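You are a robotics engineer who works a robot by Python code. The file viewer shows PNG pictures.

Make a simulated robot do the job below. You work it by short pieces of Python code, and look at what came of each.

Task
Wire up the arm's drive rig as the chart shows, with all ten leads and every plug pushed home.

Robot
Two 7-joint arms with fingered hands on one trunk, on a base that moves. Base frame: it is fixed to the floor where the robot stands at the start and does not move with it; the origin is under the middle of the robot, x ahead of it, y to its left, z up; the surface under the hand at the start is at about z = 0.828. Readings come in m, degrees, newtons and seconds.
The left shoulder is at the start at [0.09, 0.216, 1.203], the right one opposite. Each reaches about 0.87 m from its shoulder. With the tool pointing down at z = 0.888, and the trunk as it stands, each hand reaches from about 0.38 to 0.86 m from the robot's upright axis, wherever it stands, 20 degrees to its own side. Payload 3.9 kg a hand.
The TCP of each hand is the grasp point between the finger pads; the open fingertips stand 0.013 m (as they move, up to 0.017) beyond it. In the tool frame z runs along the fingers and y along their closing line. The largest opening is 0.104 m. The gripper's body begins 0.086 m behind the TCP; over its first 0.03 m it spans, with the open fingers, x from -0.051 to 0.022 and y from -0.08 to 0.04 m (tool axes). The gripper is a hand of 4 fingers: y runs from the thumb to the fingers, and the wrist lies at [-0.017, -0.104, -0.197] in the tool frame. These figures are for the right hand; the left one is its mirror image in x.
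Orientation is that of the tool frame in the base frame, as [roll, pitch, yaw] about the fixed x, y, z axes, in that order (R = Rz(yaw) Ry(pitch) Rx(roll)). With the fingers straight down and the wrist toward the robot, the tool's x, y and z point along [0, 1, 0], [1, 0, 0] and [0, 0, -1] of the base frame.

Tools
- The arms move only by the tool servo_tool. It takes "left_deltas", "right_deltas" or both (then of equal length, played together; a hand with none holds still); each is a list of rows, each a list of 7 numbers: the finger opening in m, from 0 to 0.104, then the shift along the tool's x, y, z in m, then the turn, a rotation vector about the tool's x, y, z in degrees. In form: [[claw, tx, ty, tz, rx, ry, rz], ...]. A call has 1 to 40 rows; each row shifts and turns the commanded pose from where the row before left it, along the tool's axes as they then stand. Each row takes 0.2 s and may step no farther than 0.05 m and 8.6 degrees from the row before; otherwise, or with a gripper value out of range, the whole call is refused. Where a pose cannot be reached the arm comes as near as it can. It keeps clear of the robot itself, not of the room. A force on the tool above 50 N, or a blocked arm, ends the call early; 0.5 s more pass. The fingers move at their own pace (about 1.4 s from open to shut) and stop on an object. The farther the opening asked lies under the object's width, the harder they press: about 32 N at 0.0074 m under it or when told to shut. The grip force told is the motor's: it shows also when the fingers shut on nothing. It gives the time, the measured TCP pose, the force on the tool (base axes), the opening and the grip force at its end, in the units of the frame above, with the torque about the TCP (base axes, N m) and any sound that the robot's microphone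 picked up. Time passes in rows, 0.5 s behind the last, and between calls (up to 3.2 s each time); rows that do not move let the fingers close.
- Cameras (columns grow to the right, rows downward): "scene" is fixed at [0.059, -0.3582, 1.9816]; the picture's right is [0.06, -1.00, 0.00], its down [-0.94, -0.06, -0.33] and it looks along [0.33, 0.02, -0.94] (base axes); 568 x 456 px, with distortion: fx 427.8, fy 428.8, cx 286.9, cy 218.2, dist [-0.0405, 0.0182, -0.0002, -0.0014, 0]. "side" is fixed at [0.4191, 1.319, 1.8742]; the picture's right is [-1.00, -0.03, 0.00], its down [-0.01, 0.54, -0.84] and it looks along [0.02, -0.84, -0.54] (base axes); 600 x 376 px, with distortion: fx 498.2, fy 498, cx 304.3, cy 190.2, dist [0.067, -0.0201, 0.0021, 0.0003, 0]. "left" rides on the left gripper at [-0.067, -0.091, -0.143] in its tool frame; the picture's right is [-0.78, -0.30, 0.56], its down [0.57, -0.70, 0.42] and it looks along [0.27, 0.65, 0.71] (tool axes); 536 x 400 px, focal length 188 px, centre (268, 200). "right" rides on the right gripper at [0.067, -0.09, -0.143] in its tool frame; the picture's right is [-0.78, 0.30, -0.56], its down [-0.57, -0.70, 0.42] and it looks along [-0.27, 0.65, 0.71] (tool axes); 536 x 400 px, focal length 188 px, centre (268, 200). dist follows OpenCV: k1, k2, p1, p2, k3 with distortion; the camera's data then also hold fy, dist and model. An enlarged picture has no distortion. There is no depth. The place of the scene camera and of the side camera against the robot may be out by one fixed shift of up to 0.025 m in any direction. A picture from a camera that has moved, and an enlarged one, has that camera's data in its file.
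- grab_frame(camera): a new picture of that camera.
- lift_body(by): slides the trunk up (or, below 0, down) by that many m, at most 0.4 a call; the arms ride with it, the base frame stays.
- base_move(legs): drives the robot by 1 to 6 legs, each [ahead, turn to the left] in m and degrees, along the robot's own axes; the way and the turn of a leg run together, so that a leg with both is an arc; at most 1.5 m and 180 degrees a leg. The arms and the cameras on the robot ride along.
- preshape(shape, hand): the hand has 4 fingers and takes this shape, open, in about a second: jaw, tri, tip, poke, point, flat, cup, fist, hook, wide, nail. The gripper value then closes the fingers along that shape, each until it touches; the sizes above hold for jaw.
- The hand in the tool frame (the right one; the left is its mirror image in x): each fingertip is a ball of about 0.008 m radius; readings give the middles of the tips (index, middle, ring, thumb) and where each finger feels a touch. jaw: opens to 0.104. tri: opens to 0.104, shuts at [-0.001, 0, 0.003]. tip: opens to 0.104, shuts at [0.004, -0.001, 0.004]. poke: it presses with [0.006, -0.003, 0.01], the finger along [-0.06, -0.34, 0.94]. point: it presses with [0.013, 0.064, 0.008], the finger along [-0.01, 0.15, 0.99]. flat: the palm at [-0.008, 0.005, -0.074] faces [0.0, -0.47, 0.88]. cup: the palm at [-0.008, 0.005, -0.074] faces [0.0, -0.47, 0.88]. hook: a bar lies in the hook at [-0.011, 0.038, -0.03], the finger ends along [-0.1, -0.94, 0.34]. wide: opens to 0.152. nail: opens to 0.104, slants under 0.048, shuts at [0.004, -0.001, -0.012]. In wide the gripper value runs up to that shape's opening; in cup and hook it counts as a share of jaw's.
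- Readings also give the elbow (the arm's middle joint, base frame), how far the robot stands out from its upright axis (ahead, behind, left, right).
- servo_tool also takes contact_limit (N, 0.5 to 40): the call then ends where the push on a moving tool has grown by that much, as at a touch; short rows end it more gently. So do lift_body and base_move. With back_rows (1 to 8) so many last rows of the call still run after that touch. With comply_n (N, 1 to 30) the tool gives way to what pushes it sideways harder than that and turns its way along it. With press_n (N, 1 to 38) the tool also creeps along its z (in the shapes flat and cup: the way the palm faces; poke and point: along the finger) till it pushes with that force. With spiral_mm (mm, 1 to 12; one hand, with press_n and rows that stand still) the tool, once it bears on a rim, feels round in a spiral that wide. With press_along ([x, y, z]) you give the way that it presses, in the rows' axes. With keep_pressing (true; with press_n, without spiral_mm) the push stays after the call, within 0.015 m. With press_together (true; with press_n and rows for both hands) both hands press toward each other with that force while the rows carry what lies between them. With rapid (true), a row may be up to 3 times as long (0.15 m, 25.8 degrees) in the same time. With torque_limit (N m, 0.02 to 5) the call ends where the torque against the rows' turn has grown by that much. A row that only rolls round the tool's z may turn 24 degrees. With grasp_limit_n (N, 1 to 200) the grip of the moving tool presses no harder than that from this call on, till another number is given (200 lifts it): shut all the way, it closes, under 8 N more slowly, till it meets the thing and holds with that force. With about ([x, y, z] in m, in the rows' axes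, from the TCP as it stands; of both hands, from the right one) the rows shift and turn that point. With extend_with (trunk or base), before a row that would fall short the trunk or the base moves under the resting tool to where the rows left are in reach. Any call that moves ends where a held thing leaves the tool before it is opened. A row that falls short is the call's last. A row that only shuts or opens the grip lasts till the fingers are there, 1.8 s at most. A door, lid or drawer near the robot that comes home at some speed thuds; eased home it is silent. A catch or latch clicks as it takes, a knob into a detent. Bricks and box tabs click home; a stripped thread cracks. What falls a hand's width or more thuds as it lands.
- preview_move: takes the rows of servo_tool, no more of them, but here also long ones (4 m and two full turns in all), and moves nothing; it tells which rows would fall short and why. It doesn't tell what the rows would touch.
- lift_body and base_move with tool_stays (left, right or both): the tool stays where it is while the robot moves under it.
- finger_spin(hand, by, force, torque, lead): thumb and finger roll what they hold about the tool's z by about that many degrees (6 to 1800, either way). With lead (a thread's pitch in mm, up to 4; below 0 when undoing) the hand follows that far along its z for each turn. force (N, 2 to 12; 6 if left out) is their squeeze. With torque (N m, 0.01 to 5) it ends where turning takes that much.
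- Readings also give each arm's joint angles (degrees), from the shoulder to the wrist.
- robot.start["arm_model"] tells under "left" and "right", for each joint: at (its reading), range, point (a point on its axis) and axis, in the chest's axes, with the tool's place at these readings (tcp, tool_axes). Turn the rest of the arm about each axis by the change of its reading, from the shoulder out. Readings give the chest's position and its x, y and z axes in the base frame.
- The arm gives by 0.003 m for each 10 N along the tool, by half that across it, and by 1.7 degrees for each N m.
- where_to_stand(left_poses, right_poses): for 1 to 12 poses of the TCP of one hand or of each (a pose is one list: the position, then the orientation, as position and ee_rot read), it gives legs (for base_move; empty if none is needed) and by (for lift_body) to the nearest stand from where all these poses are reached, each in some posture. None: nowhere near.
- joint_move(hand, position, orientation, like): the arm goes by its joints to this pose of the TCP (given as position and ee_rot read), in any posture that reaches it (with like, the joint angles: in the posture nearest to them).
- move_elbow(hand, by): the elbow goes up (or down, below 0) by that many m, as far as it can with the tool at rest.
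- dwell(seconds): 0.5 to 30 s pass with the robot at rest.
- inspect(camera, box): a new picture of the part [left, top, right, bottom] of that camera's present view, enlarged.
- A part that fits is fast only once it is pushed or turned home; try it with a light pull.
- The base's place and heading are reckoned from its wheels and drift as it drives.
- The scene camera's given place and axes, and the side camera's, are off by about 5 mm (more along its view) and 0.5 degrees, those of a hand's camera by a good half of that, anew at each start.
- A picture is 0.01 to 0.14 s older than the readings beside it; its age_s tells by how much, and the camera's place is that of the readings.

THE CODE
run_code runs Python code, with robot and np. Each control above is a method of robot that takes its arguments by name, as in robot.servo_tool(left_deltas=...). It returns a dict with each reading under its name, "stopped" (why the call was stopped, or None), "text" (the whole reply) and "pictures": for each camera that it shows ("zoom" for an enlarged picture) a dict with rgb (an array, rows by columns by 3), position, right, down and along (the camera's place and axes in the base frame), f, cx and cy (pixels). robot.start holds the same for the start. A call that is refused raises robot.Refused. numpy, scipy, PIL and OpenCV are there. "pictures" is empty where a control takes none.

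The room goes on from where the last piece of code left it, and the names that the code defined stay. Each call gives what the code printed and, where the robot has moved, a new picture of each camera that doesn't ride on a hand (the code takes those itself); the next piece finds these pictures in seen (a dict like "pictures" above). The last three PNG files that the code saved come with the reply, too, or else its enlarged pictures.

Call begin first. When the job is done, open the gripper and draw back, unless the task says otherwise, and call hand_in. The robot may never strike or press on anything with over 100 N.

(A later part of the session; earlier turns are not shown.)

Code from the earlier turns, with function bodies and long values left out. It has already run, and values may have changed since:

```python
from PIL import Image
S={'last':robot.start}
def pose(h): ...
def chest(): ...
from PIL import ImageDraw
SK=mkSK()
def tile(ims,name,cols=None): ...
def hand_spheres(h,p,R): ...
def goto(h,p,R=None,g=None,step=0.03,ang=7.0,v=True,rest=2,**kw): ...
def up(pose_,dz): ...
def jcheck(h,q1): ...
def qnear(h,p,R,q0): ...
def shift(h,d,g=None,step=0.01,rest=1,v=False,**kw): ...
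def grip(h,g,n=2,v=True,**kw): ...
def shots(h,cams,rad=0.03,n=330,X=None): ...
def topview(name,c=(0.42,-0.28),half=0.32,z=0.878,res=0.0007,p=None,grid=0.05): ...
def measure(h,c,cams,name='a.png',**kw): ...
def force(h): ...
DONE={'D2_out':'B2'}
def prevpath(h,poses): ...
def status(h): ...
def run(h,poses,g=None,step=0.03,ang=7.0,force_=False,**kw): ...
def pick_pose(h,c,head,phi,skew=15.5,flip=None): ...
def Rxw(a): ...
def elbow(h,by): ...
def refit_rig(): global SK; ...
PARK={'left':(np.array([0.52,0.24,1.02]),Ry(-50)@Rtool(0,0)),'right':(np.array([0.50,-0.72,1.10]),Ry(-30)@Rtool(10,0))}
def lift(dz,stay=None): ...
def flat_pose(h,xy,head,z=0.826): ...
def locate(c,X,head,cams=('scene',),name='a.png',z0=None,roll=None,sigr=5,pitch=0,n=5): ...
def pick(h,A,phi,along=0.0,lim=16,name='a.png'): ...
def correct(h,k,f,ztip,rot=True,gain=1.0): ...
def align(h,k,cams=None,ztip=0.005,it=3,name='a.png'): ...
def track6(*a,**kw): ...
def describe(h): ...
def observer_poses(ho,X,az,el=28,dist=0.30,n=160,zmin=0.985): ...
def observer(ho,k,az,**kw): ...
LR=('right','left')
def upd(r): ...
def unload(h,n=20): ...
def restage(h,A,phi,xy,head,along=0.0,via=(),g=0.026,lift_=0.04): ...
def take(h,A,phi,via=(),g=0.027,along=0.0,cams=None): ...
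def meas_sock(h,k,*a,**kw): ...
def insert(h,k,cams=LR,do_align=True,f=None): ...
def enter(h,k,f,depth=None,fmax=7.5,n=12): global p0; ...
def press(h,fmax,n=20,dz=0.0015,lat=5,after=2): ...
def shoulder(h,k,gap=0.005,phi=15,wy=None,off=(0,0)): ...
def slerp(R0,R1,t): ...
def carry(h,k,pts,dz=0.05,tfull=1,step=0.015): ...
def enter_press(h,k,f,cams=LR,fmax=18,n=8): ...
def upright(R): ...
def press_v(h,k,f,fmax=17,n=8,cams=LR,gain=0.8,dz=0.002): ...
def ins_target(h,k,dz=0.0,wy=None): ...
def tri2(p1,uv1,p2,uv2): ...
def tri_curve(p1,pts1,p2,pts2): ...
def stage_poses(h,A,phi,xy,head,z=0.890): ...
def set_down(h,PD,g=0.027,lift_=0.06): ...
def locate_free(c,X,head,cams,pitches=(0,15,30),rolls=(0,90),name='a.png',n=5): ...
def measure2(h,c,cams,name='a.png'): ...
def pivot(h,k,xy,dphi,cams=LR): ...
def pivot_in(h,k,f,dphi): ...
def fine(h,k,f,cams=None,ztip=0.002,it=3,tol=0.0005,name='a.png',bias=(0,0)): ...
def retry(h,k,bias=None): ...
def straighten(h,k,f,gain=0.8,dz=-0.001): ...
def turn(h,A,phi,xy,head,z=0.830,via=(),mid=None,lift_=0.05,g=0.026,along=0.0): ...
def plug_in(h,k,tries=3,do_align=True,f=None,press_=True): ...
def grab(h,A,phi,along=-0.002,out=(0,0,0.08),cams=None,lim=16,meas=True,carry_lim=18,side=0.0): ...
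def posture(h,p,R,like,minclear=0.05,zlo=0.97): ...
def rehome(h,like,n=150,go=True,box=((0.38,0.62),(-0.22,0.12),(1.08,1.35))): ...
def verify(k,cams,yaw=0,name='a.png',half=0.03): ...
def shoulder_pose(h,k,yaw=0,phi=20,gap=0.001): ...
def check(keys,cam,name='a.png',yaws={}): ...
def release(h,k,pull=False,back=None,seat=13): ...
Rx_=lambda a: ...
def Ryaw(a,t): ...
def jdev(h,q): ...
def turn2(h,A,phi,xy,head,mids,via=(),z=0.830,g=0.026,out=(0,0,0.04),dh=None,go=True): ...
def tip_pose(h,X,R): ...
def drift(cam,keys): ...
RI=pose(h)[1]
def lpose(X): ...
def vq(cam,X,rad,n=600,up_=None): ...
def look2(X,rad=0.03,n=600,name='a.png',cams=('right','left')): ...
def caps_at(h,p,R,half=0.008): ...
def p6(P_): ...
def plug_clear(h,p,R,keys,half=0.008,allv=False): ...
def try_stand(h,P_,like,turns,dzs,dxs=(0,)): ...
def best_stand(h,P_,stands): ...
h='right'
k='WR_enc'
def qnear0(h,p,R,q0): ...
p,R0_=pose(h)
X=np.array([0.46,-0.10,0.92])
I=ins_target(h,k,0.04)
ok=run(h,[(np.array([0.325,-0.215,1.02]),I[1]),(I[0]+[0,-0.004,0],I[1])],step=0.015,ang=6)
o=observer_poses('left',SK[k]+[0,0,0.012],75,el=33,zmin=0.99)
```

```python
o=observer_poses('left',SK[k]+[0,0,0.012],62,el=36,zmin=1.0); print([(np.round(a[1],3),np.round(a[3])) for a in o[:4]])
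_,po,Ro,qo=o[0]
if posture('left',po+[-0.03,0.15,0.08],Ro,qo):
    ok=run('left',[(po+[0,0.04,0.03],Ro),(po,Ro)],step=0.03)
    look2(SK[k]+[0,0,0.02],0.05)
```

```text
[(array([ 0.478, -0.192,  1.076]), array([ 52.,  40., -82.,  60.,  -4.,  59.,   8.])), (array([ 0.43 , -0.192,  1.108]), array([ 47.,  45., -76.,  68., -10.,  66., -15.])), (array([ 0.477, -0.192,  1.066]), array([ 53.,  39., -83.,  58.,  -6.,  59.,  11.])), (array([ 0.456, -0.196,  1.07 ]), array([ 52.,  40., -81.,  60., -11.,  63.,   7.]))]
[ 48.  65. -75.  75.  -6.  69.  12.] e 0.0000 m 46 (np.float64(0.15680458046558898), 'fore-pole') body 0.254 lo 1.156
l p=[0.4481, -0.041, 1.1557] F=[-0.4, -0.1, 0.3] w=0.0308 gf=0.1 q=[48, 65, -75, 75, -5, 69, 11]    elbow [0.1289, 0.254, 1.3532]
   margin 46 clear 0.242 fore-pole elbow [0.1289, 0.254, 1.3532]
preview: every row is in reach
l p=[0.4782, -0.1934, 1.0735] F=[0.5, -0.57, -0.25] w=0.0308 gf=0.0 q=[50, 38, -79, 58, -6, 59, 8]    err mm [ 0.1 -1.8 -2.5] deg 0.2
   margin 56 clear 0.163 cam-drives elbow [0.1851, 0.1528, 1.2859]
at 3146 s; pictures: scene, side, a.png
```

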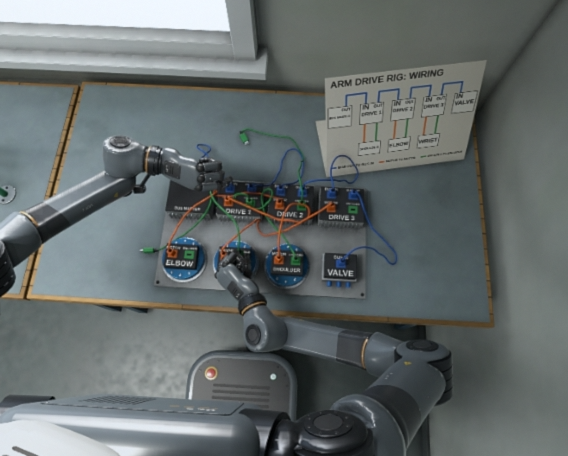

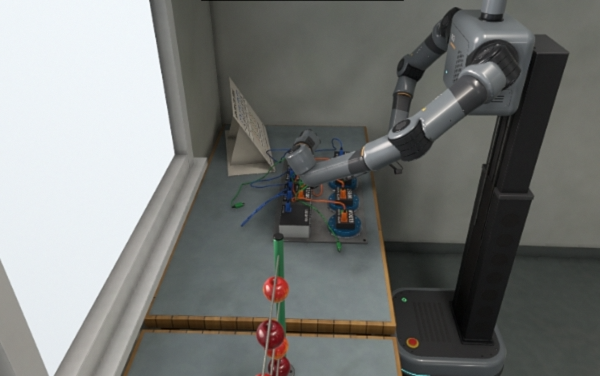

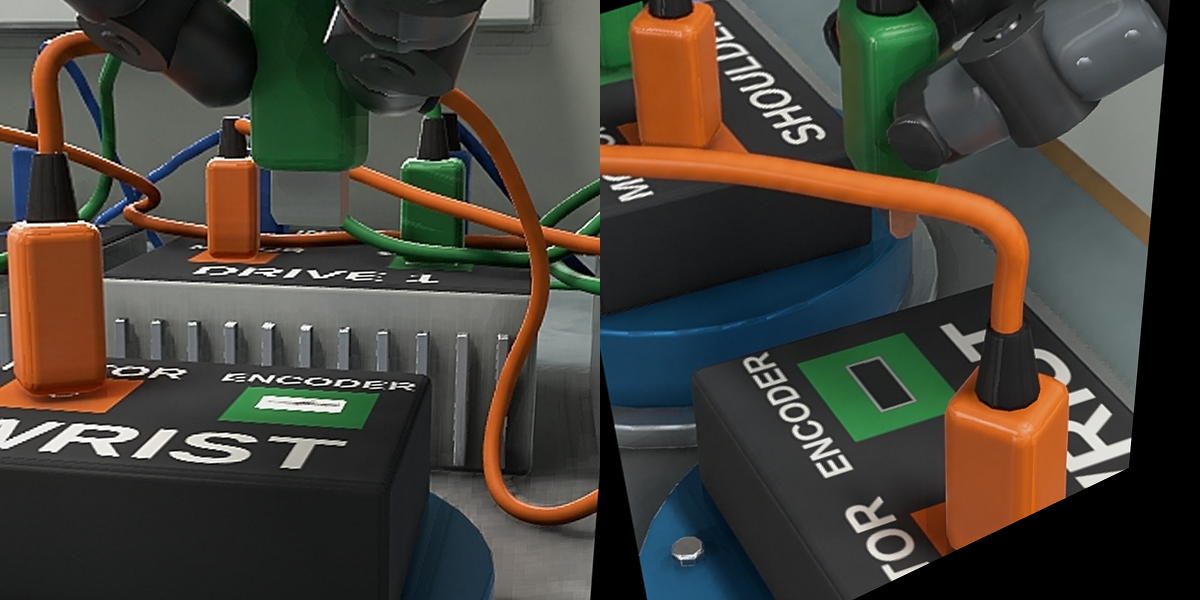

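```python
f=align(h,k,LR,it=3,name='a.png'); print(force(h))
f=fine(h,k,f,LR,it=4,bias=(0,0.0002),name='b.png'); print(force(h))
```

```text
phi 59.0 slew -4.0 pinch [-3.9 -2.8  2.8]  | tip [-3.1  0.6 10.7] tilt [-0.6  1.8] yaw err -8.3 gap 19.7 sc 144 
phi 58.5 slew -3.7 pinch [-2.5 -3.8  3.4]  | tip [-0.9 -1.2  5.2] tilt [0.4 0.2] yaw err -2.9 gap 14.2 sc 126 
phi 59.2 slew -3.9 pinch [-2.2 -3.2  4. ]  | tip [0.1 0.4 4.8] tilt [-0.6 -0.6] yaw err -2.4 gap 13.8 sc 128 
[-0.22  0.3  -0.17]
phi 58.5 slew -3.5 pinch [-4.5 -2.   2.6]  | tip [1.3 0.1 1.7] tilt [ 0.1 -0.3] yaw err -5.2 gap 10.7 sc 125 
phi 59.1 slew -3.8 pinch [-3.9 -2.7  3.4]  | tip [-0.4  1.   1.2] tilt [-0.6 -0.4] yaw err -2.9 gap 10.2 sc 125 
phi 59.3 slew -4.0 pinch [-3.9 -1.8  2.7]  | tip [0.1 0.2 2.6] tilt [-0.8 -0.7] yaw err -2.3 gap 11.6 sc 127 
[ 0.   -0.22 -0.22]
at 3154 s; pictures: scene, side, a.png, b.png
```

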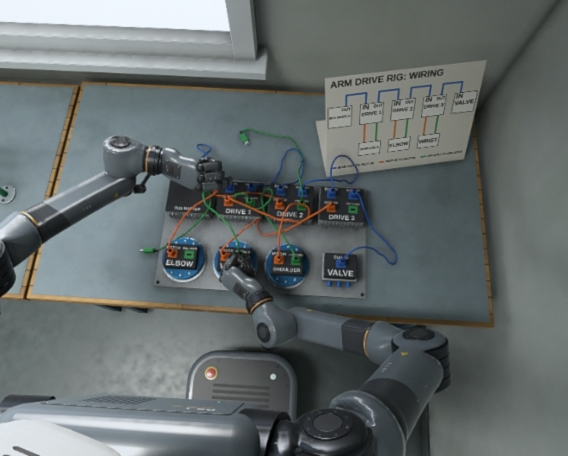

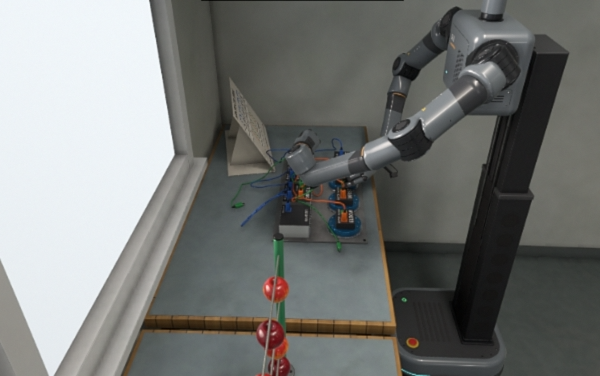

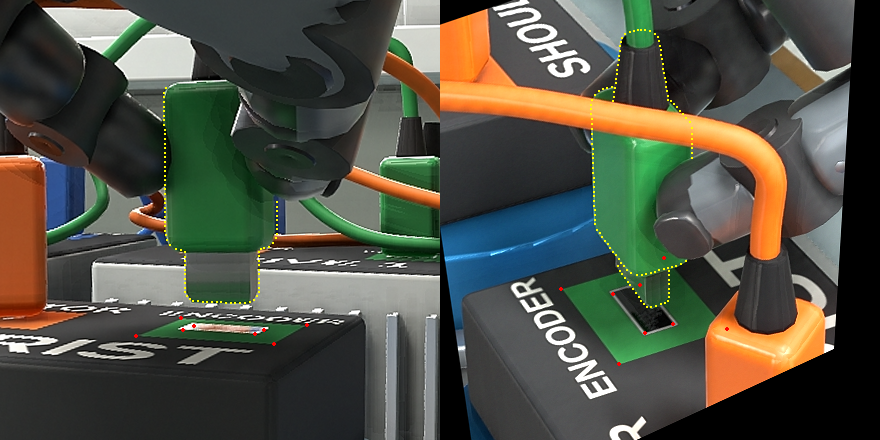

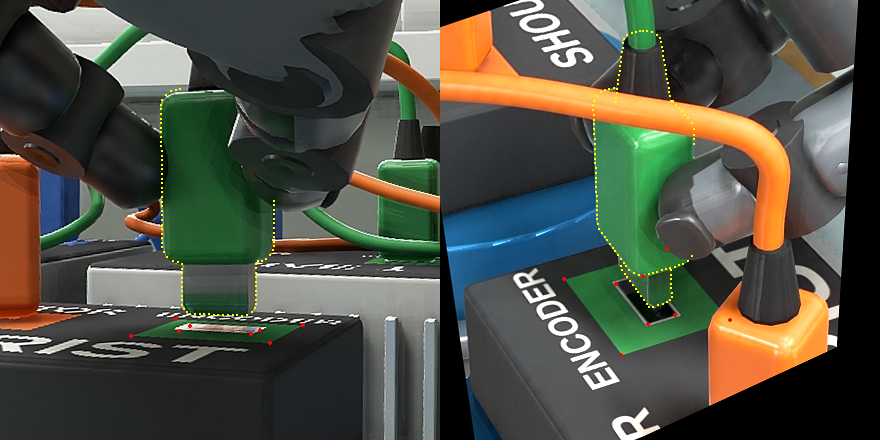

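```python
f,ok=plug_in(h,k,do_align=False,f=f); print(ok,force(h),S['last']['text'][-300:])
```

```text
enter 2.2:-0.4(0,-0)t-3 -0.1:-0.5(0,-0)t-3 -1.9:1.1(-0,1)t-3 -2.5:2.0(-0,0)t-3 -3.9:3.9(-1,0)t-4 -4.3:4.5(-1,1)t-4 -4.4:5.4(-1,2)t-4
phi 56.2 slew -8.1 pinch [-1.4 -0.9  3.1]  | tip [-0.3 -0.2 -2.6] tilt [ 2.2 -4.8] yaw err -4.6 gap 6.3 sc 96 
straighten F [-0.95  1.35  7.33]
phi 57.3 slew -6.3 pinch [-2.7 -0.9  3.3]  | tip [ 0.2  1.1 -3.7] tilt [-0.2  1. ] yaw err -3.7 gap 5.3 sc 85 
  d [-0.1  0.4 -2. ] F [-1.3  1.3  8.7] phi 56.3 slew -6.9 pinch [-3.3 -1.2  4.5]  | tip [ 0.2  0.9 -4.2] tilt [0.8 0.2] yaw err -3.7 gap 4.8 sc 84 
  d [ 0.3  0.1 -2. ] F [-1.9 -0.1 11. ] phi 57.3 slew -9.4 pinch [-0.8 -0.2  3.9]  | tip [-0.5 -0.3 -4.9] tilt [-0.4 -2.2] yaw err -2.3 gap 4.1 sc 79 
   SOUND 3163.6 ['heard: snap']
  d [-0.1 -0.8 -2. ] F [-1.6  0.3  8.9] phi 56.8 slew -6.7 pinch [-2.  -1.9  3. ]  | tip [-0.3 -0.2 -9.4] tilt [0.2 0.7] yaw err -2.8 gap -0.4 sc 63 
True [-1.14 -0.24 10.31]  turn about the tool's z of: [120.0, -260.0]
trunk travel left (down, up): [-0.871, 0.069]
robot x, y, heading: [-0.1209, -0.195, -0.2]
stands out: [0.64, 0.235, 0.415, 0.46]
chest position: [-0.1248, -0.1935, 1.4208]
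chest axes: [[1.0, -0.005, 0.0011], [0.005, 1.0, -0.0001], [-0.0011, 0.0001, 1.0]]
at 3164 s; pictures: scene, side, b.png
```

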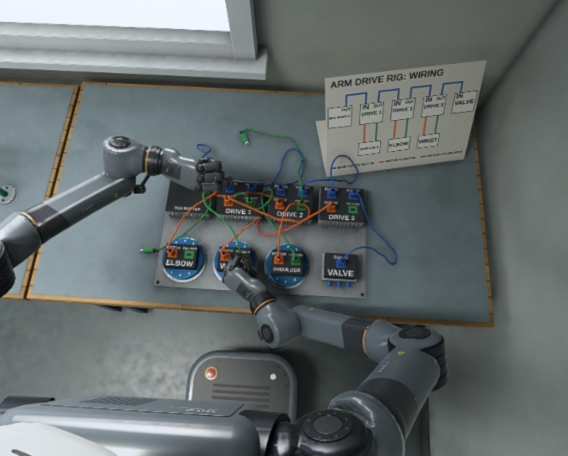

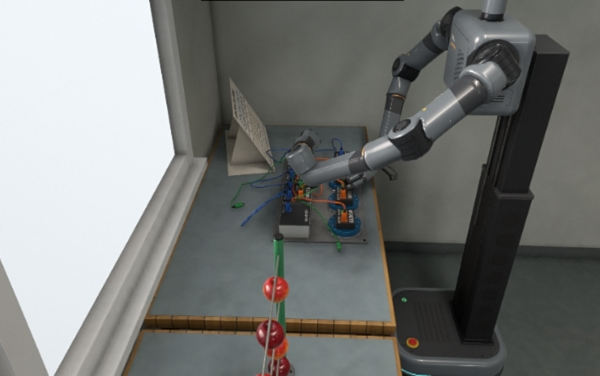

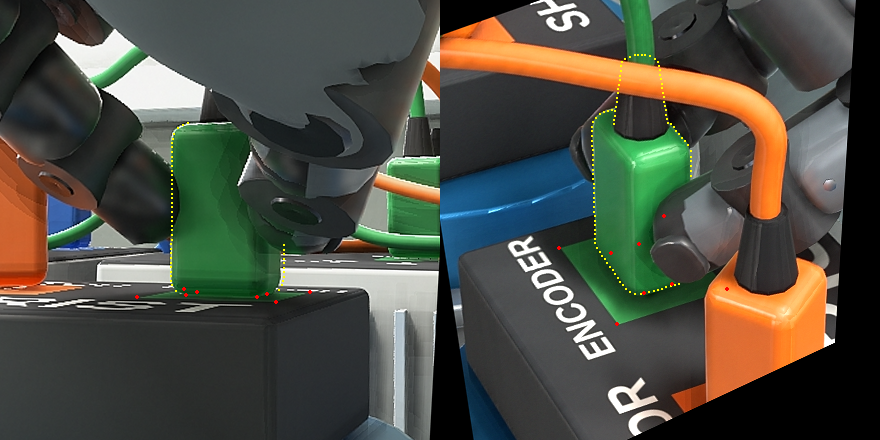

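```python
def release2(h,k,g=0.024,seat=14,back=None):
    if seat and force(h)[2]<seat: press(h,seat,n=4)
    unload(h)
    grip(h,g,n=2,v=False); p,R=pose(h); d=-R[:,2]+np.array([0,0,0.6]); d/=np.linalg.norm(d)
    r=shift(h,d*0.05,step=0.008,contact_limit=3)
    if not r['stopped']: r=shift(h,(d*0.05+[0,0,0.05]) if back is None else back,step=0.02,contact_limit=3)
    DONE[k]=True; print('done:',len(DONE),r['stopped']); return not r['stopped']
def gaps(keys,cam,name='a.png',rad=0.02,n=400,cols=3):
    ims=[]
    for k_ in keys:
        try:
            im=Image.fromarray(vq(cam,SK[k_]+[0,0,0.008],rad,n,np.array([0,0,1.]))['rgb']); ImageDraw.Draw(im).text((5,5),k_,fill='yellow'); ims.append(np.array(im))
        except Exception as e: print(k_,'not in view')
    if ims: tile(ims,name,cols=min(cols,len(ims)))
press(h,14,n=4)
gaps(['EL_mot','WR_mot','WR_enc','SH_mot','SH_enc','V_in'],'right','a.png')
print(release2(h,k))
print(check(['WR_enc','WR_mot'],'left','b.png',yaws={'WR_mot':40}))
```

```text
press -0.3:13(-2,-1) -0.4:16(-1,-1)
SH_enc not in view
V_in not in view
done: 18 None
True
WR_enc ['left'] offset mm [0.2 0.5 0.3] tilt [-1.1 -0.7] score 55
WR_mot ['left'] offset mm [0.5 0.6 0. ] tilt [-1.7  0.2] score 62
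{'WR_enc': np.float64(0.25637223028286693), 'WR_mot': np.float64(0.04528743981370431)}
at 3177 s; pictures: scene, side, a.png, b.png
```

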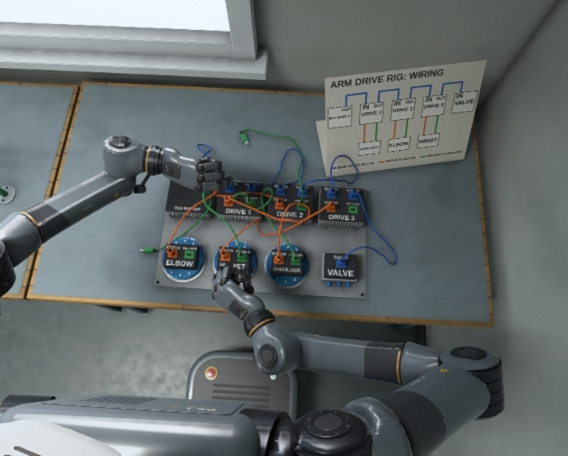

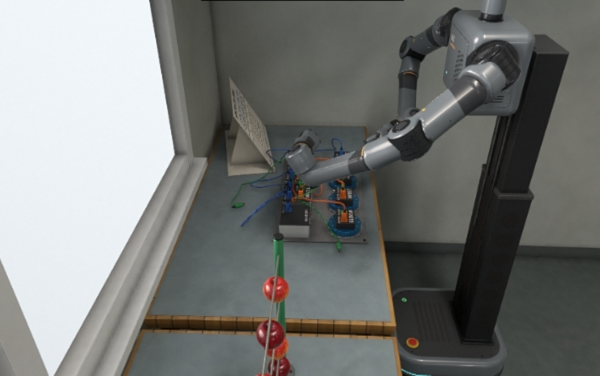

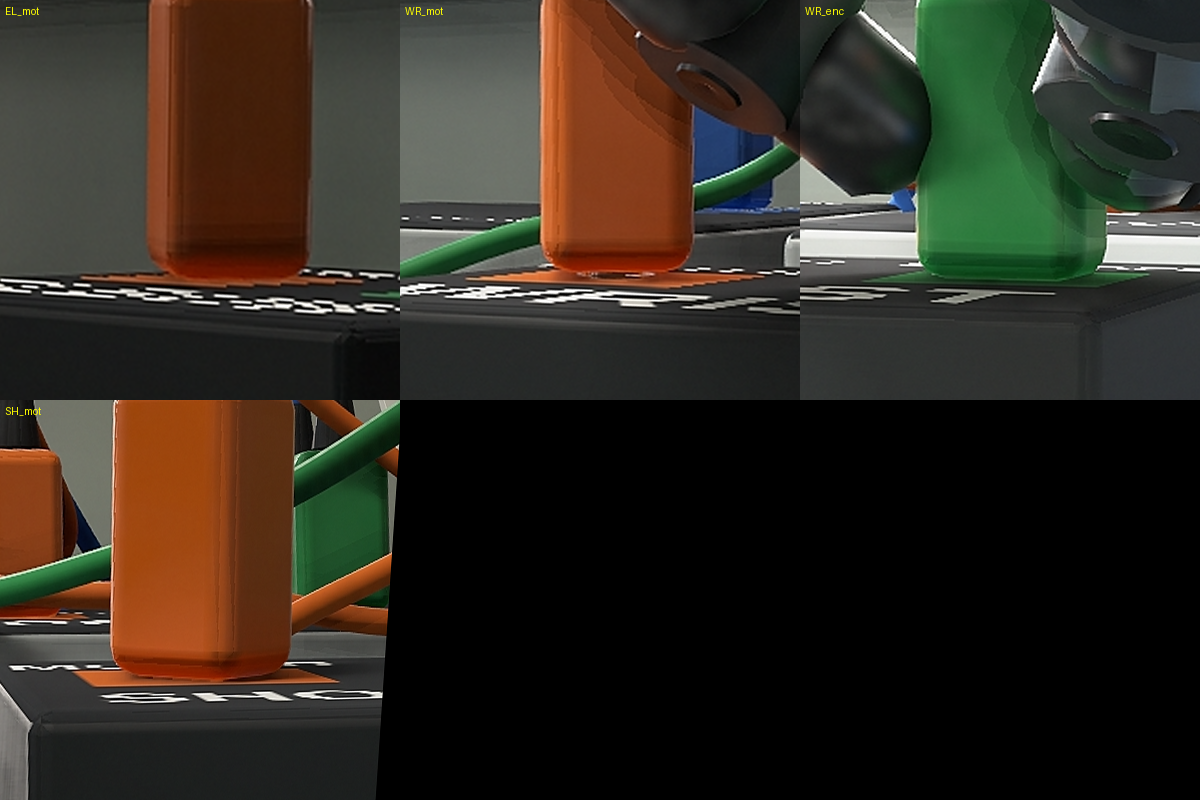

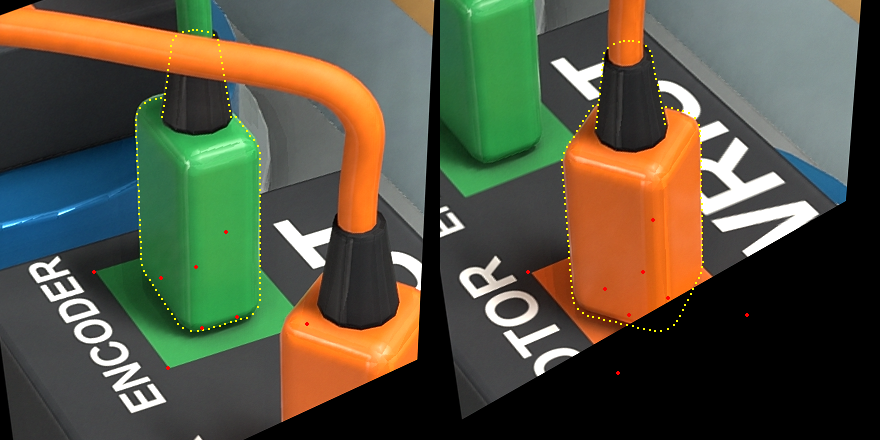

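```python
p,R=pose('left'); run('left',[(p+[-0.02,0.15,0.05],R),(np.array([0.40,0.15,1.15]),slerp(R,PARK['left'][1],0.7))])
p,R=pose('right'); run('right',[(p+[0.0,-0.04,0.07],R),(np.array([0.42,-0.47,1.10]),R)])
Bp=locate('g',(0.34,0.045),95,('scene','side'),'a.png'); Bp['col']='g'
X=SK['D3_enc']+[-0.05,-0.03,0.02]
tile([vq(c_,X,0.16,600,np.array([0,0,1.]) if c_!='scene' else None)['rgb'] for c_ in ('right','side')],'b.png',cols=2)
topview('c.png',c=(0.48,-0.28),half=0.42,z=0.878,res=0.001)
```

```text
preview: every row is in reach
l p=[0.402, 0.1506, 1.1497] F=[-0.05, 0.59, -0.26] w=0.0308 gf=0.1 q=[-12, 91, -33, 117, 74, 43, -20]    err mm [ 2.   0.6 -0.3] deg 0.2
   margin 26 clear 0.258 wrist-pole elbow [-0.0466, 0.3208, 1.4052]
preview: every row is in reach
r p=[0.4204, -0.4702, 1.1021] F=[0.18, -0.24, 0.07] w=0.025 gf=0.1 q=[45, 91, -85, 102, -117, -31, 146]    err mm [ 0.4 -0.2  2.1] deg 0.3
   margin 25 clear 0.190 upper-rwall elbow [0.0403, -0.6962, 1.4334]
  roll 0 score 71;  roll 90 score 123; -> g [0.3419 0.0338 0.8271] head 94.5 pitch 1.1 bank 1.8 roll 90 ['scene', 'side'] off [ 0.  -0.1 -0.  -0.5]
Traceback (most recent call last):
  File "code376", line 5, in <module>
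    tile([vq(c_,X,0.16,600,np.array([0,0,1.]) if c_!='scene' else None)['rgb'] for c_ in ('right','side')],'b.png',cols=2)
          ~~^^^^^^^^^^^^^^^^^^^^^^^^^^^^^^^^^^^^^^^^^^^^^^^^^^^^^^^^^^^
  File "code329", line 2, in vq
    z=zoom_at(cam,fix(frame(cam),cam),X,rad); return vcam(fix(z,cam),X,rad,n,up=up_)
                                                          ~~~^^^^^^^
  File "code15", line 10, in fix
    q=dict(p); R=camR(p); q['position']=np.array(p['position'])+R@x[:3]; R2=R@Rot.from_rotvec(x[3:6]).as_matrix()
TypeError: 'NoneType' object is not iterable
at 3186 s; pictures: scene, side, a.png
```

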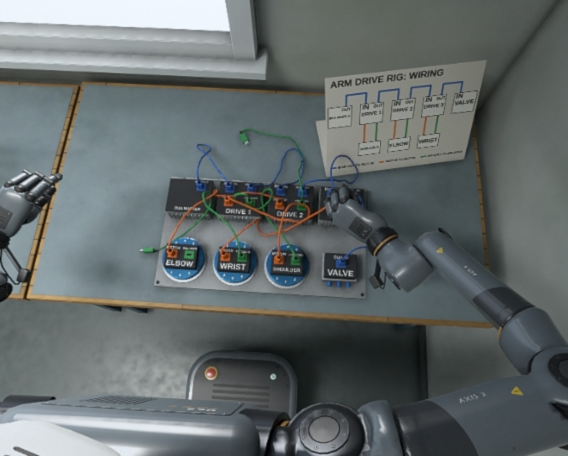

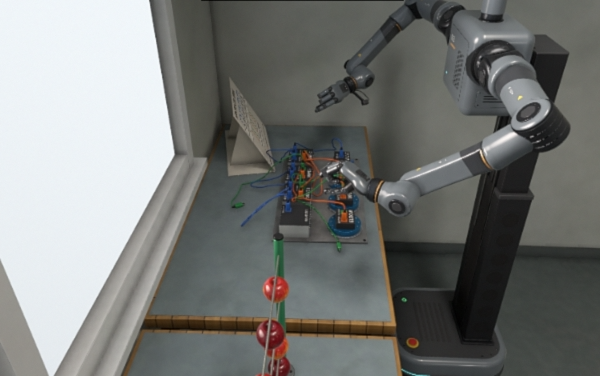

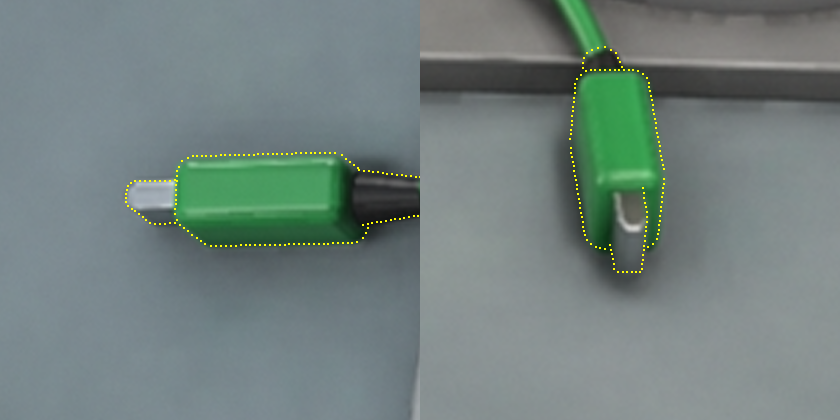

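```python
q,e=qnear(h,np.array([0.45,-0.62,1.22]),RI,[-5,45,-40,110,0,-15,-10]); print(np.round(q),e,jcheck(h,q))
if posture(h,np.array([0.45,-0.62,1.22]),RI,[-5,45,-40,110,0,-15,-10]):
    X=SK['D3_enc']+[-0.05,-0.03,0.02]
    tile([vq('side',X,0.16,600,np.array([0,0,1.]))['rgb'],vq('scene',X,0.16,600)['rgb']],'b.png',cols=2)
    topview('c.png',c=(0.48,-0.28),half=0.42,z=0.878,res=0.001)
```

```text
[  1. 104. -34. 100.  20.  33.  15.] 2.934329071559203e-16 ((np.float64(0.1732594379631766), 'tcp-drives'), np.float64(0.26635452337143706), np.float64(1.1012148615704698))
[  1. 104. -34. 100.  20.  33.  15.] e 0.0000 m 43 (np.float64(0.1732594379631766), 'tcp-drives') body 0.266 lo 1.101
r p=[0.4501, -0.6206, 1.2202] F=[-0.1, -0.8, -0.1] w=0.025 gf=0.1 q=[0, 103, -31, 99, 18, 32, 17]    elbow [-0.0298, -0.6969, 1.4698]
   margin 44 clear 0.177 fore-rwall elbow [-0.0298, -0.6969, 1.4698]
at 3189 s; pictures: scene, side, b.png, c.png
```

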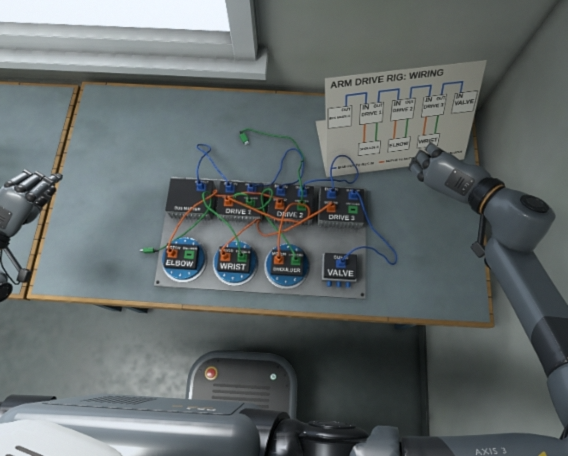

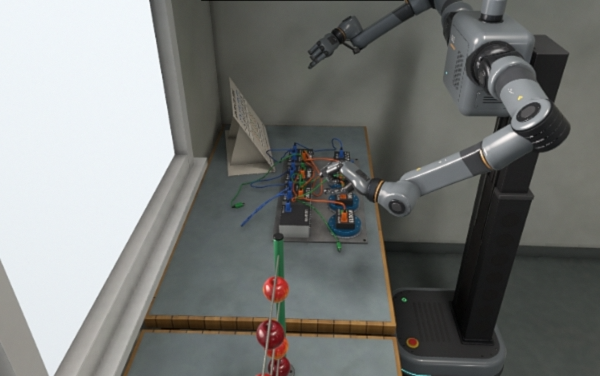

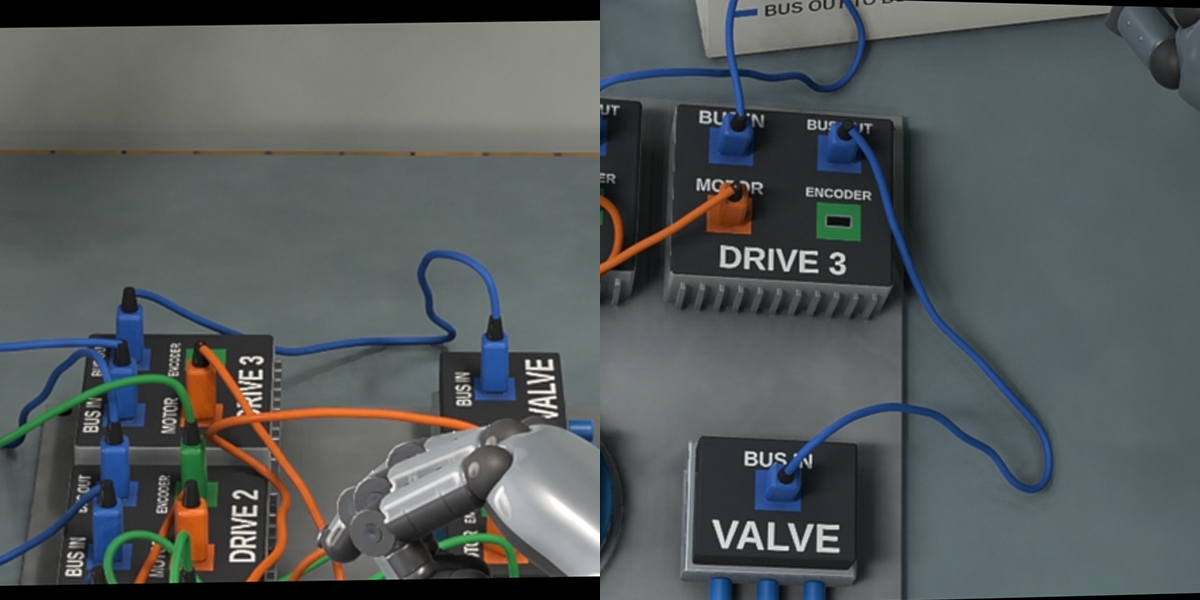

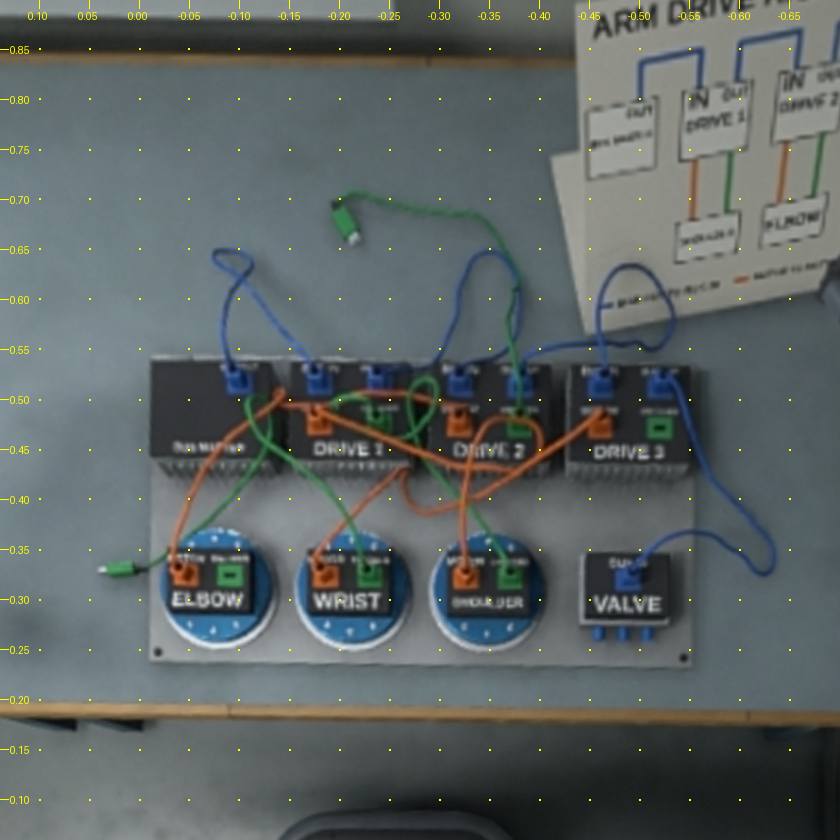

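```python
h='left'; phi=-88
pk=pick_pose(h,[*Bp['c'][:2],0.83],Bp['head'],phi); print(pk[0],np.round(pk[1],2),[(np.round(s[0],3),s[2]) for s in hand_spheres(h,*pk)])
print(plug_clear(h,*pk,['EL_mot'],half=0.012,allv=True))
p,R=pose(h)
ok=run(h,[(np.array([0.36,0.08,1.08]),slerp(R,pk[1],0.8)),up(pk,0.12),up(pk,0.07)],g=0.024)
print(prevpath(h,[pk]))
tile(shots(h,['left','side'],rad=0.1,n=560,X=Bp['c']+[0,-0.02,0.04]),'b.png',cols=2)
```

```text
[0.3409 0.0376 0.8338] [[-0.34  0.94  0.02]
 [ 0.94  0.34  0.04]
 [ 0.03  0.03 -1.  ]] [(array([0.272, 0.026, 0.977]), 'wrist'), (array([ 0.277, -0.061,  0.972]), 'cam'), (array([0.316, 0.038, 0.944]), 'palm'), (array([0.354, 0.052, 0.925]), 'palm')]
[(0.0399, 't3', 'EL_mot'), (0.0459, 't3', 'EL_mot boot'), (0.0481, 'palm', 'EL_mot')]
preview: every row is in reach
l p=[0.3413, 0.0364, 0.9048] F=[0.39, -0.51, -0.49] w=0.0248 gf=0.1 q=[-14, 11, -23, 101, -24, -57, 50]    err mm [ 0.4 -1.2  1. ] deg 0.2
   margin 35 clear 0.103 palm-motors elbow [-0.1021, 0.0774, 1.1359]
preview: every row is in reach
True
at 3196 s; pictures: scene, side, b.png
```

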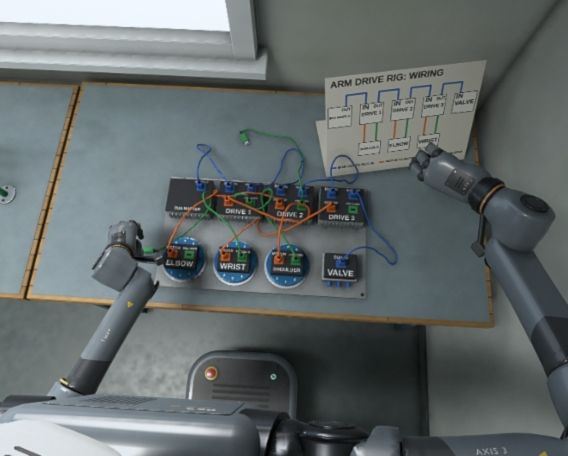

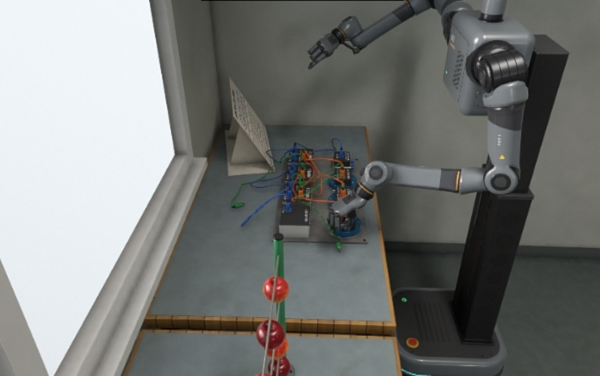

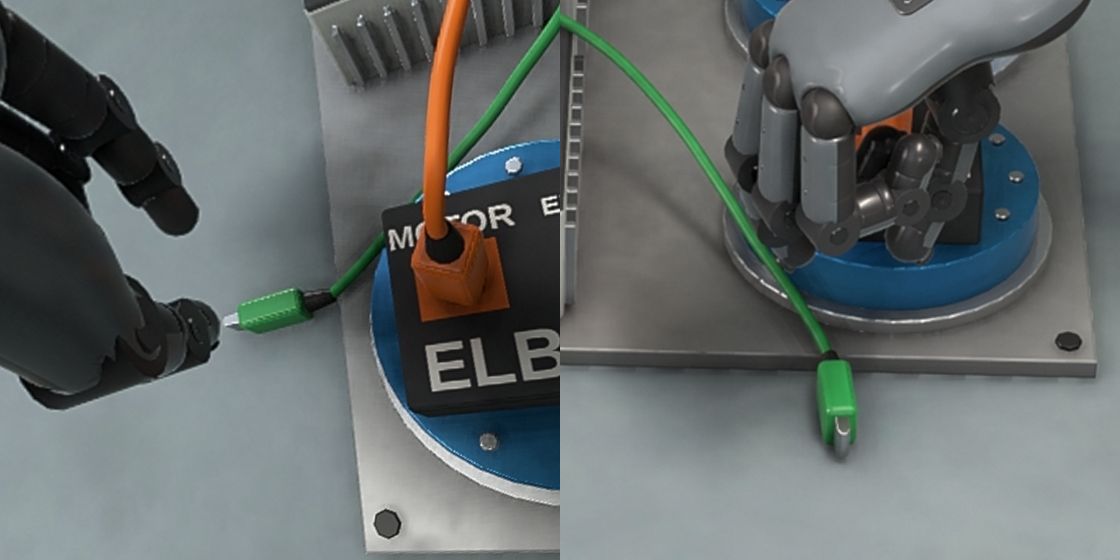

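```python
ok=grab(h,Bp,phi,along=0,out=(0,0.025,0.05),meas=False); print(ok)
if ok:
    r=goto(h,np.array([0.36,0.10,0.93]),step=0.01,contact_limit=2.5)
    tile(shots(h,['left','side','scene'],rad=0.2,n=460,X=np.array([0.38,-0.04,0.90])),'b.png',cols=3)
```

```text
hand camera sees plug shifted by [1.4 0.6 0. ] score 62
settled err mm [ 0.3 -0.2  0.8]
l p=[0.3405, 0.0385, 0.8338] F=[-0.3, 0.2, 1.4] w=0.0228 gf=0.1 q=[-11, 13, -24, 86, -28, -47, 60] STOP stopped in row 13 (left hand): the force on the tool changed by as much as was asked; the   [' [-, -, -, [-0.0046, -0.0239, 0.0127]]'] err mm [-1.4  0.5  6. ] deg 0.3
tips [0.8299 0.83  ]
[-0.0065, 0.0088, 0.0045] [0.0026, -0.0116, 0.0022]
l p=[0.3416, 0.0642, 0.8834] F=[0.7, 0.1, 0.9] w=0.0053 gf=16.1 q=[-14, 16, -22, 97, -21, -52, 53]   [' [[-0.0061, 0.0028, 0.0039], -, -, [-0.001, -0.007, 0.0032]]'] err mm [ 1.  -0.   1.3] deg 0.1
True
l p=[0.3605, 0.0998, 0.9291] F=[0.15, 0.05, -0.25] w=0.0053 gf=17.7 q=[-12, 21, -18, 104, -12, -58, 47]   [' [[-0.0059, 0.003, 0.005], -, -, [-0.0011, -0.0076, 0.0035]]'] err mm [ 0.5 -0.2 -0.9] deg 0.0
at 3212 s; pictures: scene, side, b.png
```

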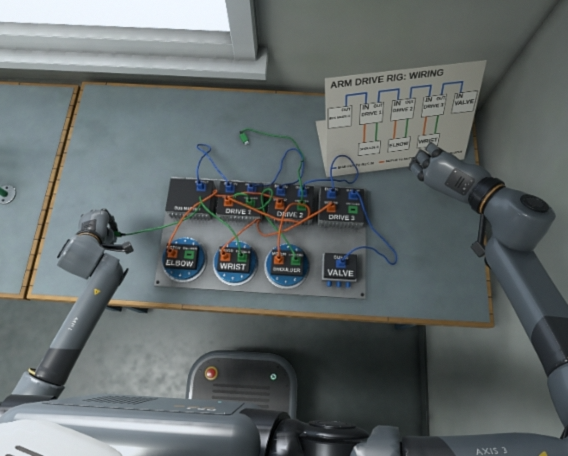

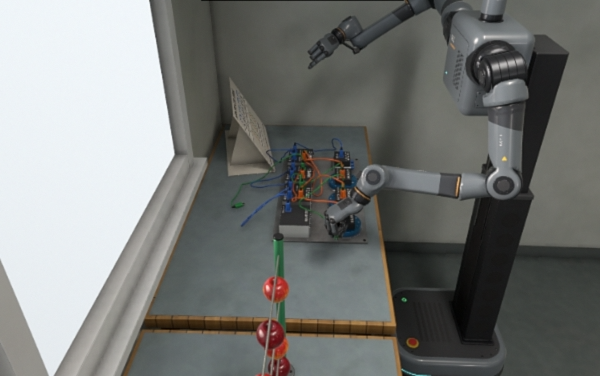

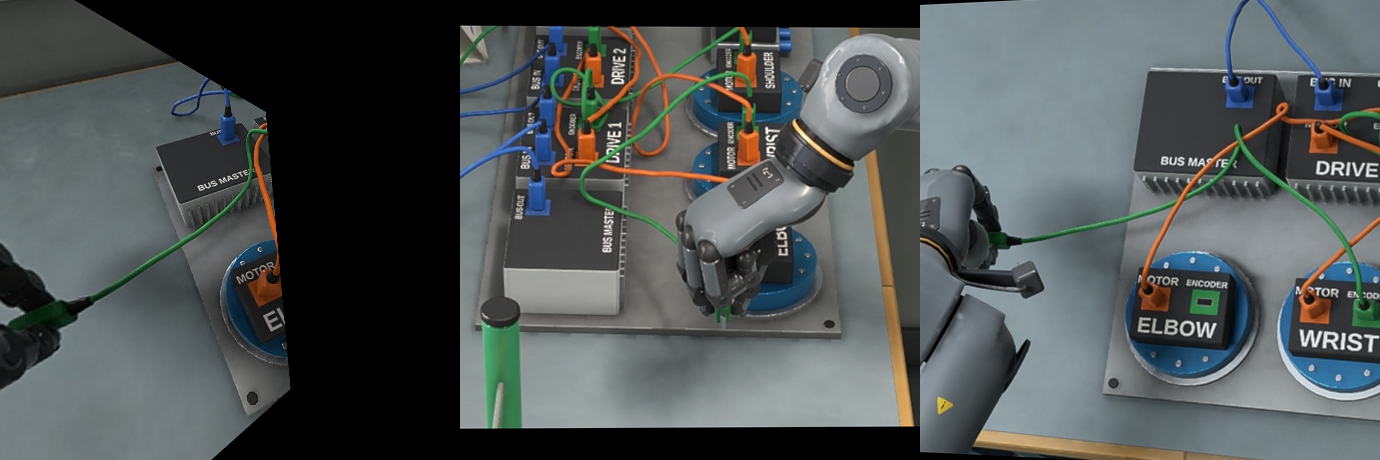

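```python
r=goto(h,np.array([0.39,0.13,0.99]),step=0.008,contact_limit=1.5)
tile(shots(h,['left','side','scene'],rad=0.2,n=460,X=np.array([0.38,-0.04,0.92])),'b.png',cols=3)
```

```text
l p=[0.39, 0.1304, 0.9896] F=[-0.33, 0.22, 0.19] w=0.0061 gf=18.1 q=[-7, 25, -13, 109, -3, -66, 42]   [' [[-0.0065, 0.0026, 0.0032], -, -, [-0.0011, -0.0084, 0.0028]]'] err mm [ 0.   0.4 -0.4] deg 0.0
at 3216 s; pictures: scene, side, b.png
```

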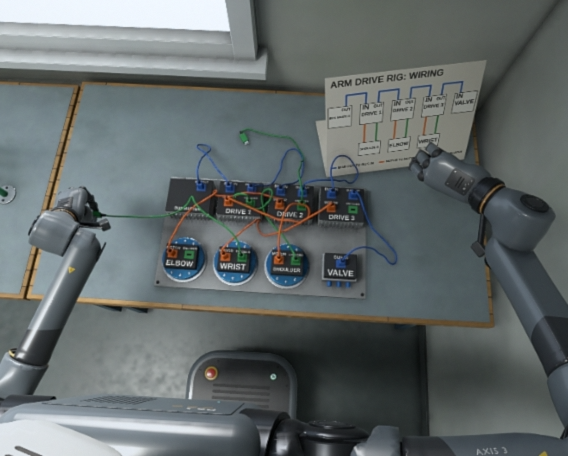

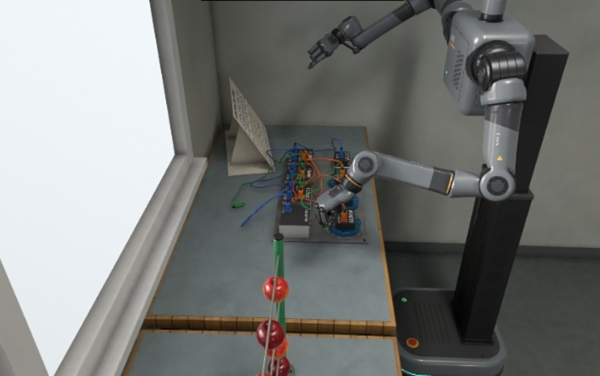

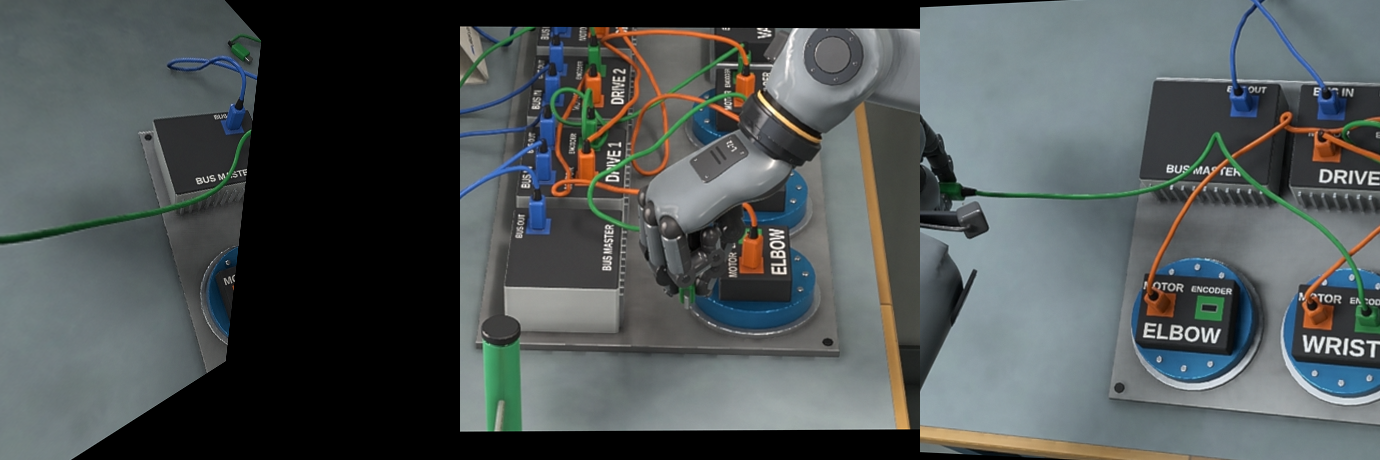

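```python
PD=(np.array([0.338,0.152,0.8338]),pk[1])
r=goto(h,np.array([0.35,0.15,0.90]),step=0.01,contact_limit=2)
if not r['stopped']:
    print(set_down(h,PD,g=0.024,lift_=0.07))
    p,R=pose(h); run(h,[(p+[0,0.05,0.12],R)])
    Bp=locate('g',(0.338,0.148),95,('scene','side'),'a.png'); Bp['col']='g'
    tile(shots(h,['left','side','scene'],rad=0.2,n=460,X=np.array([0.38,0.02,0.88])),'b.png',cols=3)
```

```text
l p=[0.3497, 0.15, 0.8999] F=[0.21, 0.03, -0.36] w=0.006 gf=18.4 q=[-14, 24, -14, 99, -8, -50, 45]   [' [[-0.006, 0.0031, 0.0032], -, -, [-0.0016, -0.0084, 0.0017]]'] err mm [-0.3  0.  -0.1] deg 0.0
l p=[0.3374, 0.1518, 0.8338] F=[0.2, 0.1, 1.5] w=0.0061 gf=17.8 q=[-13, 19, -14, 86, -14, -39, 48] STOP stopped in row 9 (left hand): the force on the tool changed by as much as was asked; the c  [' [[-0.0058, 0.0031, 0.0031], -, -, [-0.0008, -0.0093, 0.0031]]'] err mm [-0.6 -0.2 12. ] deg 0.3
True
preview: every row is in reach
l p=[0.3383, 0.2021, 1.0253] F=[-0.2, -0.19, 0.14] w=0.0246 gf=0.1 q=[-18, 34, -3, 120, 7, -65, 37]    err mm [ 0.2 -1.   0.4] deg 0.0
   margin 24 clear 0.238 palm-pole elbow [-0.1139, 0.1876, 1.1836]
not seen
Traceback (most recent call last):
  File "code381", line 6, in <module>
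    Bp=locate('g',(0.338,0.148),95,('scene','side'),'a.png'); Bp['col']='g'
                                                              ~~^^^^^^^
TypeError: 'NoneType' object does not support item assignment
at 3232 s; pictures: scene, side, a.png
```

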